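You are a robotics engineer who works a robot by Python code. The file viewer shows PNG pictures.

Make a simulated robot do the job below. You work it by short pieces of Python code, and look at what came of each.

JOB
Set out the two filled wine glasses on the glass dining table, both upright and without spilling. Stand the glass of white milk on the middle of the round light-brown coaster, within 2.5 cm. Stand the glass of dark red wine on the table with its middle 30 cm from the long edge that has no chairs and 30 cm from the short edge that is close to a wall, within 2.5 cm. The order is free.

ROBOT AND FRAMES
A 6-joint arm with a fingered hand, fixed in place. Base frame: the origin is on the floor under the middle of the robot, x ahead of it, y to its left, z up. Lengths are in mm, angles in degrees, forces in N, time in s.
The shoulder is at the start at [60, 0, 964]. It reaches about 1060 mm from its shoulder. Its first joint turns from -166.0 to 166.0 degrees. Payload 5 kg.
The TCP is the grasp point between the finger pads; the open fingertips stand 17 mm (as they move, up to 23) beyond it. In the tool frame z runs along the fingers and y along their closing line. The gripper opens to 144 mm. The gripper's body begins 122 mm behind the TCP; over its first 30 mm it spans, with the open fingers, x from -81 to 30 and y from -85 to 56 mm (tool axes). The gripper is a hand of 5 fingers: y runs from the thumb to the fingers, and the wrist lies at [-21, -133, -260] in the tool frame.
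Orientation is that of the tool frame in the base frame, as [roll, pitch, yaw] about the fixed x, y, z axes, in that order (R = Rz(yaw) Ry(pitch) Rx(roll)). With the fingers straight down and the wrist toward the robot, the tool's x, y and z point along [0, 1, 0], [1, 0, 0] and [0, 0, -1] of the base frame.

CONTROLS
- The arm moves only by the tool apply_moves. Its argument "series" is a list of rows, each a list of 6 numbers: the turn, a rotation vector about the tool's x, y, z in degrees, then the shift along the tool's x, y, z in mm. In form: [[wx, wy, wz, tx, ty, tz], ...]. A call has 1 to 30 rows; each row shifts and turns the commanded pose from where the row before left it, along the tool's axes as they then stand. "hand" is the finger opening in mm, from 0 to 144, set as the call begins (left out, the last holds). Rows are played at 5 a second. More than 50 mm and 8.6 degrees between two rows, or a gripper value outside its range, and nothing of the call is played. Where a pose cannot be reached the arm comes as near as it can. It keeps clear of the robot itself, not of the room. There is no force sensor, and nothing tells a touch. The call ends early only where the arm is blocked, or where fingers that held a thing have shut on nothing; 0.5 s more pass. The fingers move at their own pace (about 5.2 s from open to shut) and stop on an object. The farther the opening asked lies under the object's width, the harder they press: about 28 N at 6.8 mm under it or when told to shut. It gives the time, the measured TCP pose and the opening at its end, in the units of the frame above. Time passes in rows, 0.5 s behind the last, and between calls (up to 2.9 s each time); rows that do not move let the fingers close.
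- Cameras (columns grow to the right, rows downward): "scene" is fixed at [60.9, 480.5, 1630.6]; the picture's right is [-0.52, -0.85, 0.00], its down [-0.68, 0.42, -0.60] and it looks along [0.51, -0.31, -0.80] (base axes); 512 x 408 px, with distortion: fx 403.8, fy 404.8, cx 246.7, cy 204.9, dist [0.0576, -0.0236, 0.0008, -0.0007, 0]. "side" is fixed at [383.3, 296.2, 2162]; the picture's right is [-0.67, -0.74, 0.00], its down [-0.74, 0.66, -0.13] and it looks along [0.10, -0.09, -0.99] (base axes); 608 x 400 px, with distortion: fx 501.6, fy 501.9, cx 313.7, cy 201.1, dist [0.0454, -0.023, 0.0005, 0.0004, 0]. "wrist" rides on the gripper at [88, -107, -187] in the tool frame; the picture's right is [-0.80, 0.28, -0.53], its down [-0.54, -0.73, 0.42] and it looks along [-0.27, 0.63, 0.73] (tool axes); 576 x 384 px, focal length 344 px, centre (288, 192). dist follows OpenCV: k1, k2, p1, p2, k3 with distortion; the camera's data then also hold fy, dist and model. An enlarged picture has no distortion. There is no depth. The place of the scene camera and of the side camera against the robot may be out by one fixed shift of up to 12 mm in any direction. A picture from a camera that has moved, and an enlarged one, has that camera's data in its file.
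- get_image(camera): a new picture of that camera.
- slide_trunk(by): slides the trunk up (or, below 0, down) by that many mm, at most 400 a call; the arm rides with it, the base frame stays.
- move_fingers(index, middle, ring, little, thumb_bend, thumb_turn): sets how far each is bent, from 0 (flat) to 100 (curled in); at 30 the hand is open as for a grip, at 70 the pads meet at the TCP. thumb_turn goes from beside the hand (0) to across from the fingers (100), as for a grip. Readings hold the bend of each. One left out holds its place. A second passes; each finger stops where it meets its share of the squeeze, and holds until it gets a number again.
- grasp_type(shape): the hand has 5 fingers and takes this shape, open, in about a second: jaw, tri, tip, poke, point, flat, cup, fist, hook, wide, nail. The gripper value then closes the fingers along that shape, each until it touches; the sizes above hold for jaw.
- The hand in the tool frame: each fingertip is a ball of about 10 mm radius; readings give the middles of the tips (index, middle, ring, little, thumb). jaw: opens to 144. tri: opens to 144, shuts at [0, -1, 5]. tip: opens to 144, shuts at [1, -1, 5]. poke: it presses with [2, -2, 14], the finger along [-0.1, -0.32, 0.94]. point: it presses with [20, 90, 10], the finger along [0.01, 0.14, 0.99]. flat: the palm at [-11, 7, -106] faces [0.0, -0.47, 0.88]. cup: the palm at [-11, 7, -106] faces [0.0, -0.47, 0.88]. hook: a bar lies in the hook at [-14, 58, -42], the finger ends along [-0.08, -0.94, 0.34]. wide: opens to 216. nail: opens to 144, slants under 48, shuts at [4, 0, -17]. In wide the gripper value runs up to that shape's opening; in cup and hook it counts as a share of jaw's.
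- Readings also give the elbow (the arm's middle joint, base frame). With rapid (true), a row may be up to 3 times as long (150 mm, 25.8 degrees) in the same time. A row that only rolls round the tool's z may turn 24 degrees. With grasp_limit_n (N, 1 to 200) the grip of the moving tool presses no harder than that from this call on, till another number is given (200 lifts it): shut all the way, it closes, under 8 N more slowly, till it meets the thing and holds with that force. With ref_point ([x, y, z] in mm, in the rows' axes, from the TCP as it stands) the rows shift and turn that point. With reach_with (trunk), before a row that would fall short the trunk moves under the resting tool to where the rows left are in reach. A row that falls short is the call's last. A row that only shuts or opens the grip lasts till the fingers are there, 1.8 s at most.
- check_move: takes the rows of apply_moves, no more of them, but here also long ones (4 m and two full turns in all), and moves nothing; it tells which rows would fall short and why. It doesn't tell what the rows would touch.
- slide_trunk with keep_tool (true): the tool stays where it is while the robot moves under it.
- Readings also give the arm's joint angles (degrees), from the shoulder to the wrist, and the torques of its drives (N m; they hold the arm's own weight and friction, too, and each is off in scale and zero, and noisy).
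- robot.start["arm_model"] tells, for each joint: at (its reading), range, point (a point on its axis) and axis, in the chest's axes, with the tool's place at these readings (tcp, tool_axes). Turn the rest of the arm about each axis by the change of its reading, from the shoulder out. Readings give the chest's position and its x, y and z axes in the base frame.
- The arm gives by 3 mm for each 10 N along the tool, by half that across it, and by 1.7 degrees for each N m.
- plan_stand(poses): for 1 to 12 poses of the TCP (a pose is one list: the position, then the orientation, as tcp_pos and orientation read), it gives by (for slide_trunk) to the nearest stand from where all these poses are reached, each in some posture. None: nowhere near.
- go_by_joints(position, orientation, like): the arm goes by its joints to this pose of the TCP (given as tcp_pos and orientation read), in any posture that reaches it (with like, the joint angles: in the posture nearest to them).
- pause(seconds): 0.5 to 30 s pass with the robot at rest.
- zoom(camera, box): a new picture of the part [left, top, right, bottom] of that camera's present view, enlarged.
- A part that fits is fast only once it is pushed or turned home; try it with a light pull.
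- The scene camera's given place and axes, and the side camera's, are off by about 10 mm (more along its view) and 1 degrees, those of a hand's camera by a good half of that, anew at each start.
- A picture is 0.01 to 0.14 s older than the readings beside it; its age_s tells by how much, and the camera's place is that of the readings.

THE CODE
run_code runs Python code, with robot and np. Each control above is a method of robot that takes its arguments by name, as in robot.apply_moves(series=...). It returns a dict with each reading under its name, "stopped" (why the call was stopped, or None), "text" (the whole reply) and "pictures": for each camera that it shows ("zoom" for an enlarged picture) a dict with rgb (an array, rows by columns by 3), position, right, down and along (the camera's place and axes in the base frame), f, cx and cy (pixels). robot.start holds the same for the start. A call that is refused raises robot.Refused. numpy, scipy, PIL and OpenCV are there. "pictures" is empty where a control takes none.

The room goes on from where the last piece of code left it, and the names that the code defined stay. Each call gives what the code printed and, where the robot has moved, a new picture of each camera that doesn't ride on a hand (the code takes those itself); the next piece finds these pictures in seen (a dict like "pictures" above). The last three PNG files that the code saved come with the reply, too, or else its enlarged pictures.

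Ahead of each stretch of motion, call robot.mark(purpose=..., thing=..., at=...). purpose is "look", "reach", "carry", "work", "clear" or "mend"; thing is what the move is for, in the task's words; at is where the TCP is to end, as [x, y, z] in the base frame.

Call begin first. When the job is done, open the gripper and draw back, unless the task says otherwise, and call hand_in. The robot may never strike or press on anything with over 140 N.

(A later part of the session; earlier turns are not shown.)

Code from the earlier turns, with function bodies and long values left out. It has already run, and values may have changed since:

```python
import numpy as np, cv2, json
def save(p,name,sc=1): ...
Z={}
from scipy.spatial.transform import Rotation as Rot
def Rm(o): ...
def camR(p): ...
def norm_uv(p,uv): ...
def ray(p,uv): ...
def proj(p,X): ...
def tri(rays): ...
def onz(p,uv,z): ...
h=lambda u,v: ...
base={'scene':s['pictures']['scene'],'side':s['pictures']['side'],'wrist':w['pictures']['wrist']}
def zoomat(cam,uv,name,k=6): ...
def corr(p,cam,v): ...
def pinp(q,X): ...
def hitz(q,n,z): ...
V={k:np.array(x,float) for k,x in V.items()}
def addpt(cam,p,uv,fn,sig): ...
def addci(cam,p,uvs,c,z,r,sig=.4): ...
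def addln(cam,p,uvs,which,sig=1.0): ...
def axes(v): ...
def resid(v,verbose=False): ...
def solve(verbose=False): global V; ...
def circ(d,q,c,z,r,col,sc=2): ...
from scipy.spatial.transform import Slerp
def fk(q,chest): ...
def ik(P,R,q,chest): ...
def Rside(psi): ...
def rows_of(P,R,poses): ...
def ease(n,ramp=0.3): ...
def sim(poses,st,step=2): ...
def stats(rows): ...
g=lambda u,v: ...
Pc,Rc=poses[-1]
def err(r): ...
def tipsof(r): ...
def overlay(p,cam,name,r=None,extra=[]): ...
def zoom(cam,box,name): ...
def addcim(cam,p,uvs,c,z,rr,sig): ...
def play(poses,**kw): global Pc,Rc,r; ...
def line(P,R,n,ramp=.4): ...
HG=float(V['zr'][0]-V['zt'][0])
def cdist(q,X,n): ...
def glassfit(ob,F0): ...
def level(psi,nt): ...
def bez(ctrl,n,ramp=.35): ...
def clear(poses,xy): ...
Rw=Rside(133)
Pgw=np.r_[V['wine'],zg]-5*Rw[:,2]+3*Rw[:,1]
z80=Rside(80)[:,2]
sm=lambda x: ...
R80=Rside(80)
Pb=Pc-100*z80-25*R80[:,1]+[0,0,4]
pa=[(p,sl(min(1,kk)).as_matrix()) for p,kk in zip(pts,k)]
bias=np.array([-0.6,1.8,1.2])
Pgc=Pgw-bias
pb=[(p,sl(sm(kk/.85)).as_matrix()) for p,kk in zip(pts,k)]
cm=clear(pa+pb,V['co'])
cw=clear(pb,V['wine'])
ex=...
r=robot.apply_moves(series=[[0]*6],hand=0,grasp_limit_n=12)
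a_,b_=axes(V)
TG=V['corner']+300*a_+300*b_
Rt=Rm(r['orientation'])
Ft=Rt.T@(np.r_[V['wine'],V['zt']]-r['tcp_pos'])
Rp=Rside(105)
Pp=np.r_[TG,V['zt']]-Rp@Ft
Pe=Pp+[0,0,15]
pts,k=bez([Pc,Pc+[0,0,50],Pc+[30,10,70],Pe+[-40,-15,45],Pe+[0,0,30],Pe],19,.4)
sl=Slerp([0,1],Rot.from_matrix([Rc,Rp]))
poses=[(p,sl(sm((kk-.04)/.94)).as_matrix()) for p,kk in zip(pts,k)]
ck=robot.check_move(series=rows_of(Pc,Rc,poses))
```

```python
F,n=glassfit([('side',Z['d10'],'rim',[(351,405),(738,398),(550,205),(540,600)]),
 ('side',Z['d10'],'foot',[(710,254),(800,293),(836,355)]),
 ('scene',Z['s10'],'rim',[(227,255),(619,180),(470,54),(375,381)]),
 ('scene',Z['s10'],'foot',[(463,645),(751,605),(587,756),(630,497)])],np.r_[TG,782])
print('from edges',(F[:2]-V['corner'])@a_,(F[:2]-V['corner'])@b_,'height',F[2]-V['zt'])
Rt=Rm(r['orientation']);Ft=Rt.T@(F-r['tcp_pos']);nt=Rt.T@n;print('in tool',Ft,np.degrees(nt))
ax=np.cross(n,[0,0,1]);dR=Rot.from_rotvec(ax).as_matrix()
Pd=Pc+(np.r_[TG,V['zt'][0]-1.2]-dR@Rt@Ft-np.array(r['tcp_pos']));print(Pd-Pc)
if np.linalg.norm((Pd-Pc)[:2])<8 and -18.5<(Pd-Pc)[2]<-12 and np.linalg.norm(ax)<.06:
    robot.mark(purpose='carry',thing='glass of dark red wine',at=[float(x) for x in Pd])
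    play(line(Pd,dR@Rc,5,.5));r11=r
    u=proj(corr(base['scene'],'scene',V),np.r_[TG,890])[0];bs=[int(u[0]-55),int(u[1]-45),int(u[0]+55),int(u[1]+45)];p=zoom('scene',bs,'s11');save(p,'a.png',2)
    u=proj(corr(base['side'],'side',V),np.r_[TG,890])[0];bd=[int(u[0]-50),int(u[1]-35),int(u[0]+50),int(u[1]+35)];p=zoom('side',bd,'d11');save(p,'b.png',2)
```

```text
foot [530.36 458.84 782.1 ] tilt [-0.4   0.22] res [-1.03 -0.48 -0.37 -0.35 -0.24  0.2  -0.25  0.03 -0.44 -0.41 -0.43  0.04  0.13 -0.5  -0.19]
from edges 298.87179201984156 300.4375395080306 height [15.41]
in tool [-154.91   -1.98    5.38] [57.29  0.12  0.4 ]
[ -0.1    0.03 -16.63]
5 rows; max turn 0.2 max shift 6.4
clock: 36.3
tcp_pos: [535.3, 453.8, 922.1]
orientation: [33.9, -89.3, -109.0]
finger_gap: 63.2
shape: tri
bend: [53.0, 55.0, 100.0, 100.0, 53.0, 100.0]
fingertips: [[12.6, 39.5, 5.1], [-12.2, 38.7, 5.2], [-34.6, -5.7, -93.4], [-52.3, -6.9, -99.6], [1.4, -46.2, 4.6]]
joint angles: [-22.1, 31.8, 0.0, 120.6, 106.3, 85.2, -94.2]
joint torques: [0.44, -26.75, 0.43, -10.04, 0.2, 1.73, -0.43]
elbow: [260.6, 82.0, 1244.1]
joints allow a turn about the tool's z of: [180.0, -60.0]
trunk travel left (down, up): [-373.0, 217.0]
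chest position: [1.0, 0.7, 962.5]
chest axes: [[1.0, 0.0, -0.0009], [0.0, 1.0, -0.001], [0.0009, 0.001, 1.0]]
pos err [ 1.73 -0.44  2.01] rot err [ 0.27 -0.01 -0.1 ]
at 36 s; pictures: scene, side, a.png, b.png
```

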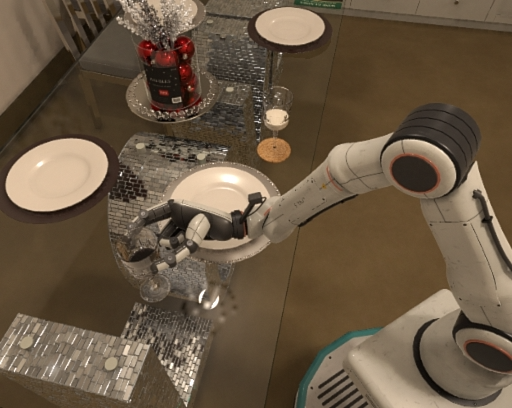

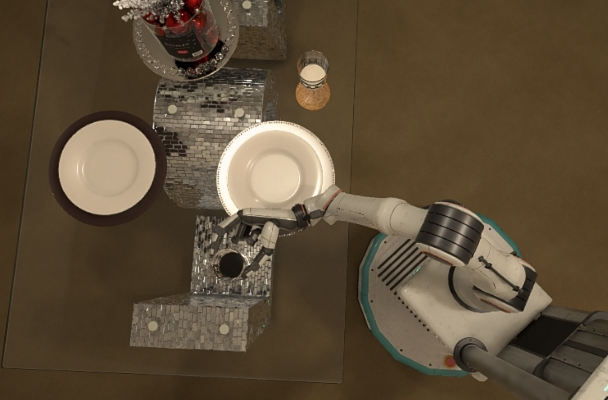

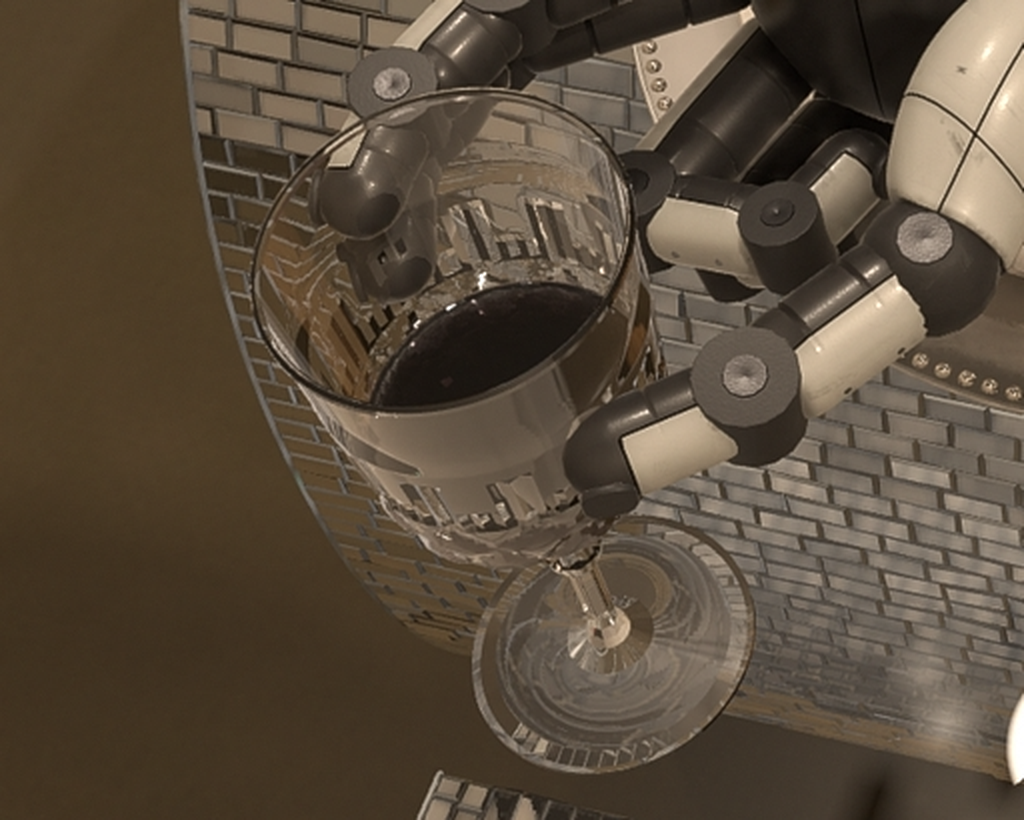

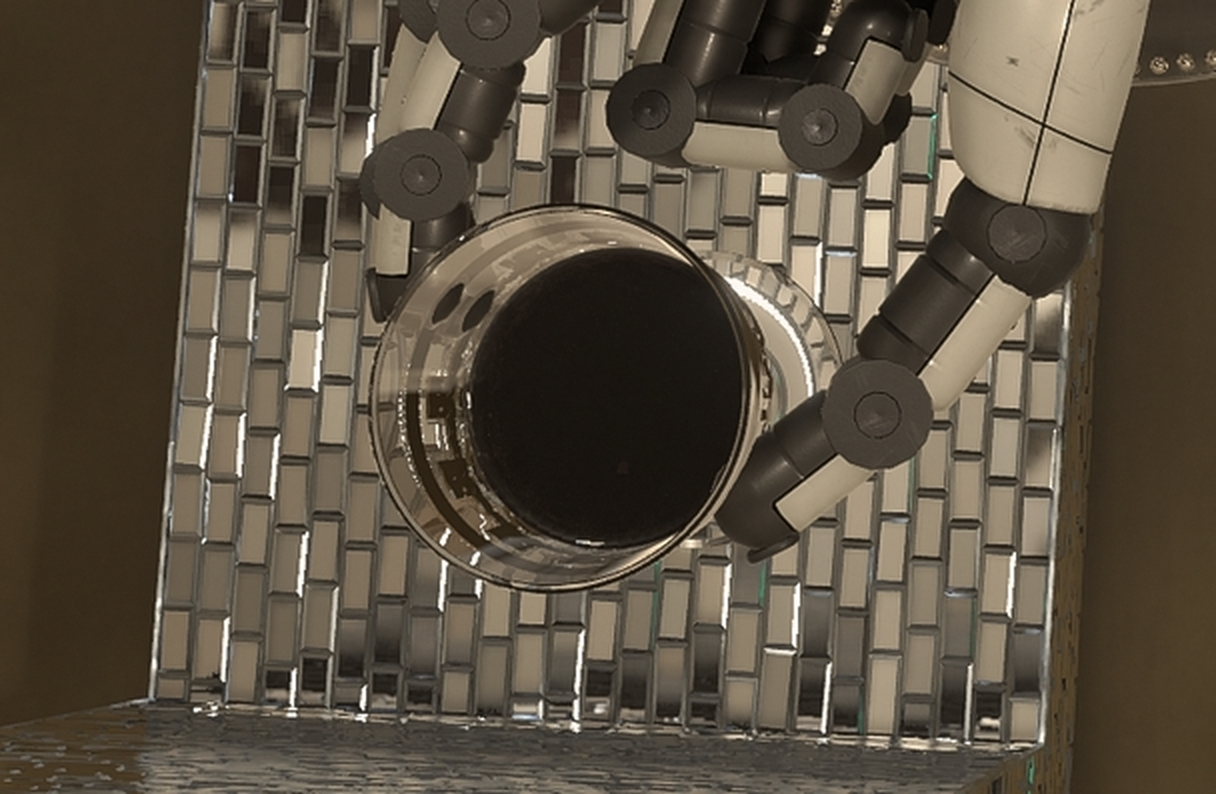

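```python
zz=Rside(105)[:,2];Pb=Pc-190*zz+[0,0,110]
pts,k=bez([Pc,Pc-100*zz,Pc-160*zz+[0,0,30],Pb],11,.4)
poses=[(p,Rc) for p in pts];print(clear(poses,TG),clear(poses,V['co']).min());sim(poses,r,5)
ck=robot.check_move(series=rows_of(Pc,Rc,poses));print(ck['text'])
robot.mark(purpose='clear',thing='glass of dark red wine',at=[float(x) for x in Pb])
r=robot.apply_moves(series=[[0]*6],hand=118);print(r['finger_gap'],r['fingertips'])
if r['finger_gap']>112 and ck['text'].startswith('every row'):
    play(poses)
p=zoom('scene',bs,'s12');save(p,'a.png',2)
p=zoom('side',bd,'d12');save(p,'b.png',2)
p=zoom('scene',[235,82,325,170],'s12m');save(p,'c.png',2)
```

```text
[  8.  17.  26.  44.  71.  99. 123. 140. 149. 152. 153.] 128.0
0 [534. 453. 920.] [-22.  32.   0. 121. 106.  85. -94.] 0.0 elb [ 265.   83. 1242.] wr [473. 167. 897.]
5 [567. 328. 951.] [ -5.  28.   0. 121.  87.  91. -89.] 0.0 elb [ 260.   19. 1257.] wr [506.  42. 927.]
10 [ 583.  271. 1030.] [  2.  20.   0. 118.  78.  92. -77.] 0.0 elb [ 216.   -5. 1283.] wr [ 521.  -15. 1007.]
every row is in reach
fingertips at the last pose, as now bent (base frame): [[620.0, 286.0, 1044.0], [618.0, 285.0, 1019.0], [601.0, 179.0, 995.0], [602.0, 173.0, 977.0], [537.0, 263.0, 1031.0]]
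119.8 [[12.0, 69.3, 6.4], [-11.9, 68.7, 5.9], [-35.0, -9.5, -79.2], [-51.7, -10.7, -88.3], [-0.6, -70.5, 3.9]]
11 rows; max turn 0.0 max shift 35.8
clock: 41.3
tcp_pos: [582.4, 271.1, 1029.9]
orientation: [26.7, -89.7, -101.7]
finger_gap: 119.9
shape: tri
bend: [37.0, 37.0, 95.0, 96.0, 37.0, 98.0]
fingertips: [[12.0, 69.3, 6.4], [-11.9, 68.7, 5.9], [-35.0, -9.5, -79.2], [-50.8, -12.3, -87.8], [-0.6, -70.5, 3.9]]
joint angles: [1.9, 19.4, 0.0, 118.2, 78.2, 91.7, -76.6]
joint torques: [-0.34, -26.97, 1.12, -14.07, 2.32, 2.91, -0.28]
elbow: [216.0, -3.9, 1283.3]
joints allow a turn about the tool's z of: [130.0, -60.0]
trunk travel left (down, up): [-373.0, 217.0]
chest position: [1.2, 0.4, 962.3]
chest axes: [[1.0, 0.0, -0.001], [0.0, 1.0, -0.0006], [0.001, 0.0006, 1.0]]
pos err [-0.35  0.38 -0.19] rot err [-0.1   0.16  0.  ]
at 41 s; pictures: scene, side, a.png, b.png, c.png
```

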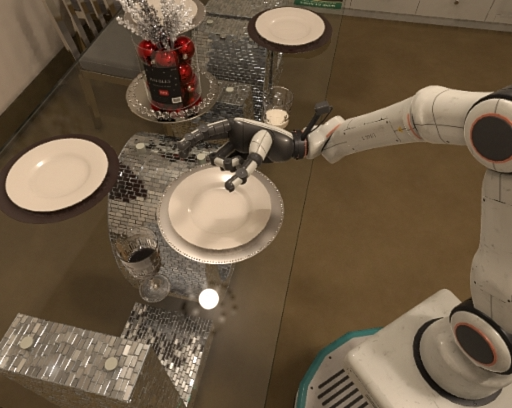

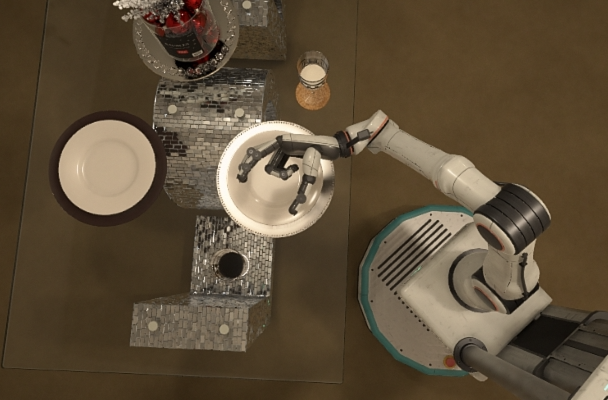

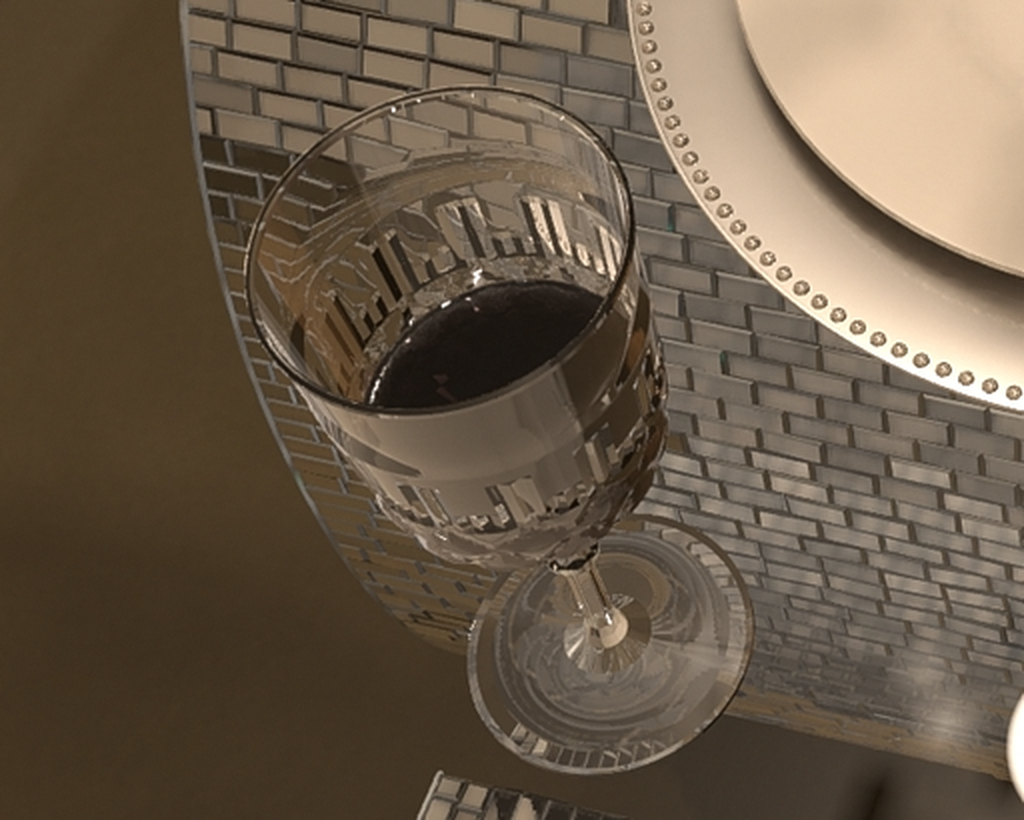

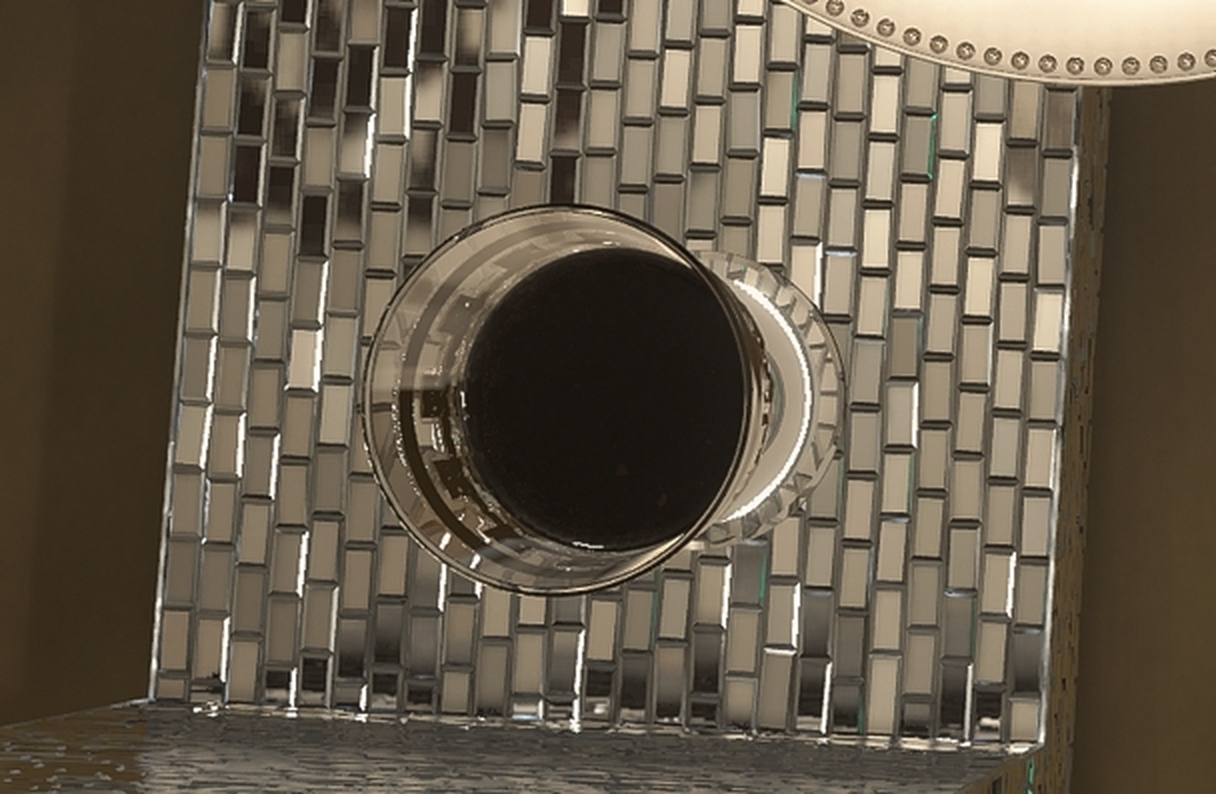

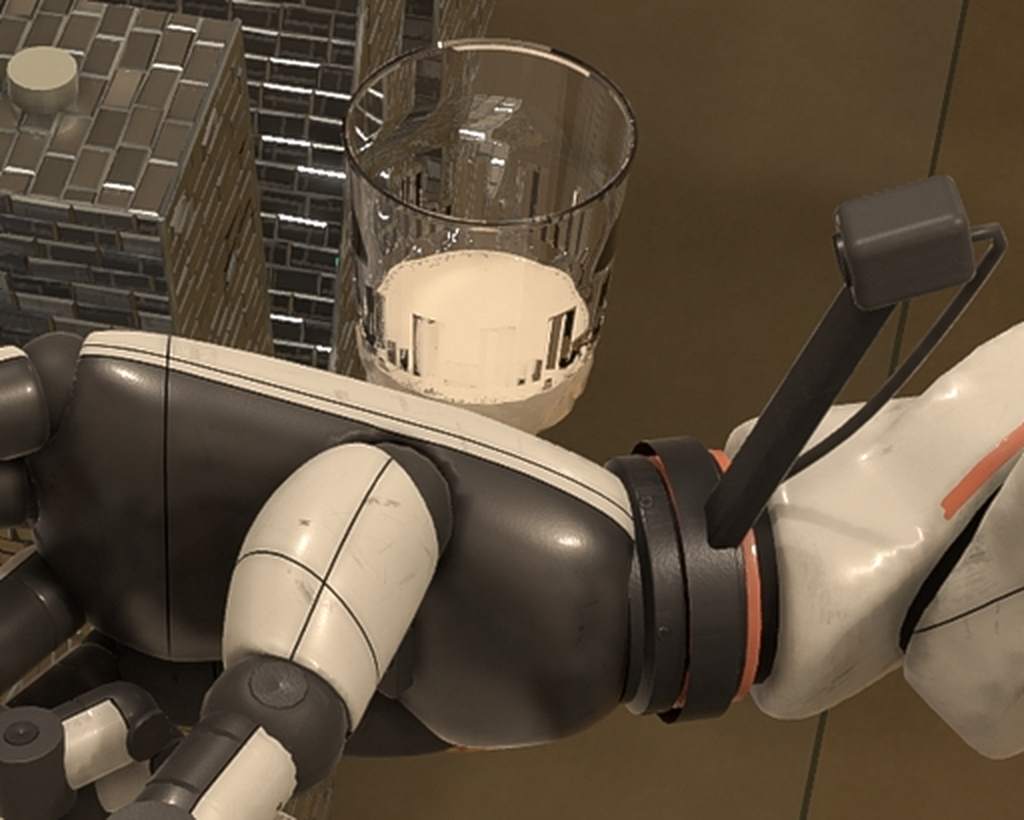

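```python
F,n=glassfit([('side',Z['d12'],'rim',[(361,402),(753,398),(562,203),(552,596)]),
 ('side',Z['d12'],'foot',[(715,250),(848,395),(715,549)]),
 ('scene',Z['s12'],'rim',[(244,288),(636,215),(485,86),(392,416)]),
 ('scene',Z['s12'],'foot',[(467,662),(755,625),(592,775),(635,515)])],np.r_[TG,767])
print('wine from edges',(F[:2]-V['corner'])@a_,(F[:2]-V['corner'])@b_,'height',F[2]-V['zt'])
Fm,nm=glassfit([('side',Z['d7z'],'rim',[(440,320),(733,318),(588,177),(586,460)]),
 ('side',Z['d7z'],'foot',[(480,555),(591,661)]),
 ('scene',Z['s12m'],'rim',[(342,130),(637,132),(490,38),(490,226)]),
 ('scene',Z['s7z'],'foot',[(340,620),(576,622),(458,702)])],[759,-23,772])
print('milk off coaster middle',Fm[:2]-V['co'])
overlay(zoom('side',[270,30,360,120],'d12m'),'side','a.png',None,[(V['co'],V['zc'][0],V['rc'][0],'blue'),(V['co'],V['zc'][0],V['rf'][0],'red'),(V['co'],V['zc'][0]+HG,V['rr'][0],'red')])
save(robot.get_image(camera='side')['pictures']['side'],'b.png',2)
save(robot.get_image(camera='wrist')['pictures']['wrist'],'c.png',2)
```

```text
foot [531.96 459.32 769.07] tilt [-0.1  -0.29] res [ 0.07  0.22  0.25 -0.48  0.31  0.67  0.53  0.47  0.14 -0.29  0.4   0.78  0.14 -0.25  0.22]
wine from edges 300.3402622513983 301.22559757347904 height [2.37]
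foot [758.74 -24.59 772.59] tilt [-0.14 -0.13] res [ 0.13  0.29  0.72  0.32  0.49  0.42 -0.02 -0.21 -0.23  0.23  0.03  0.56 -0.4 ]
milk off coaster middle [-0.15 -1.23]
at 41 s; pictures: a.png, b.png, c.png
```

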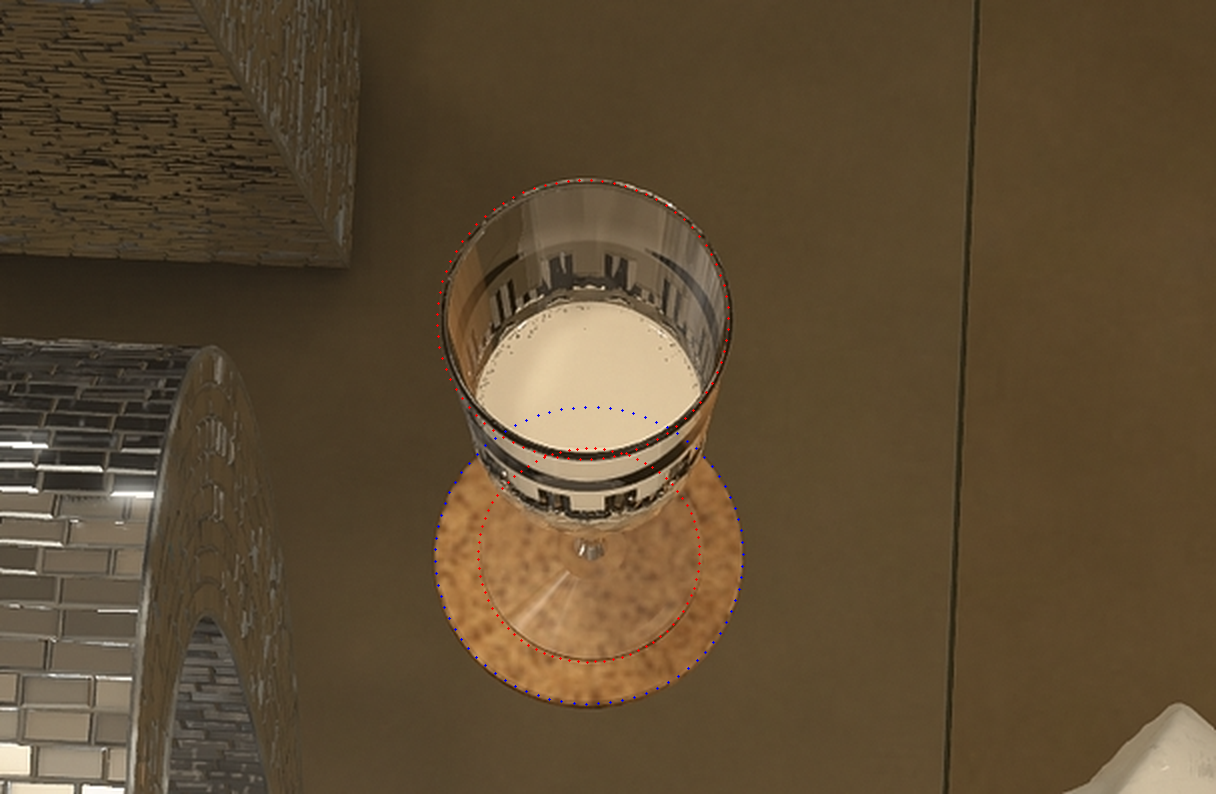

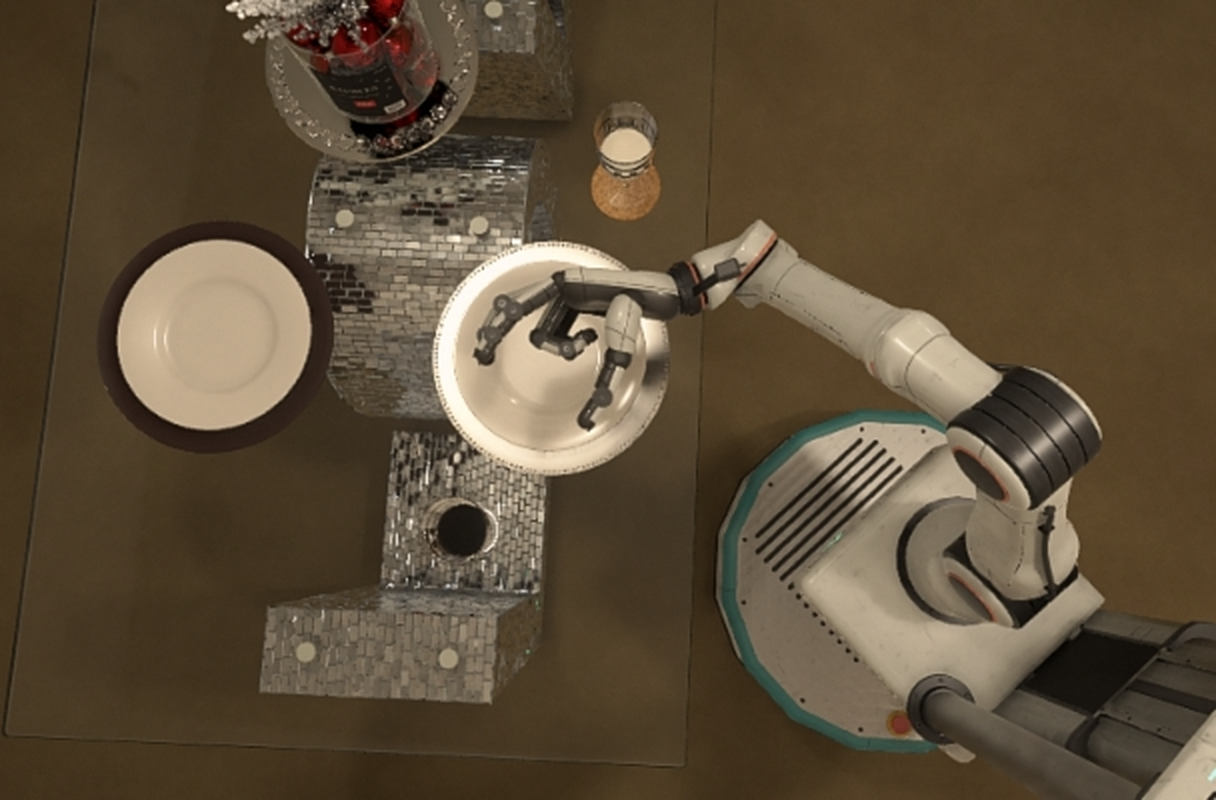

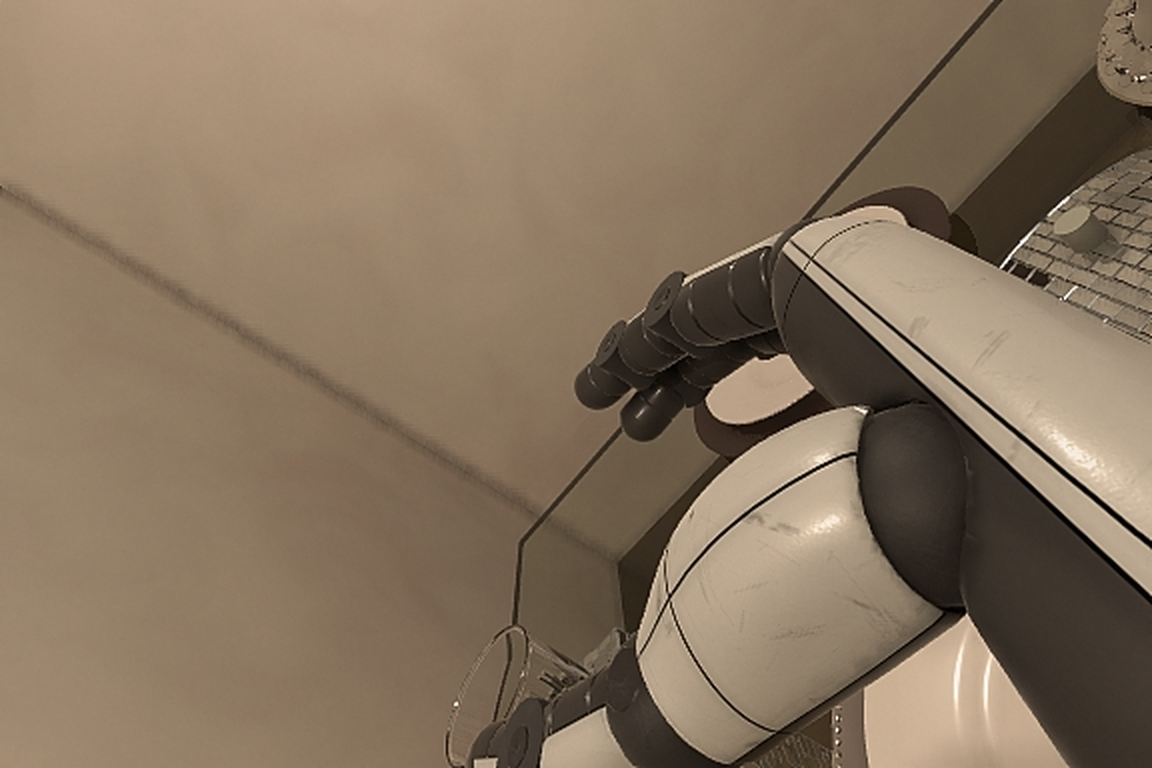

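```python
wl=corr(robot.get_image(camera='wrist')['pictures']['wrist'],'wrist',V)
tb=lambda X:np.array([(X[:2]-V['corner'])@a_,(X[:2]-V['corner'])@b_])
print('room corner in table axes',tb(onz(wl,h(619,562),0)))
w0=corr(base['wrist'],'wrist',V)
print('far short edge',tb(onz(w0,h(830,20),767)),tb(onz(w0,h(955,235),767)))
sc=corr(base['scene'],'scene',V)
print('free floor up to far cabinet',tb(onz(sc,g(900,42),0)),tb(onz(sc,g(1050,57),0)))
```

```text
room corner in table axes [2007.76 -564.03]
far short edge [ 822.79 1994.45] [ 267.21 1976.66]
free floor up to far cabinet [-117.88 3112.08] [-558.76 3113.8 ]
at 41 s; pictures: none, as the robot has not moved
```

Request:
hand_in()

```text
Handed in.
```

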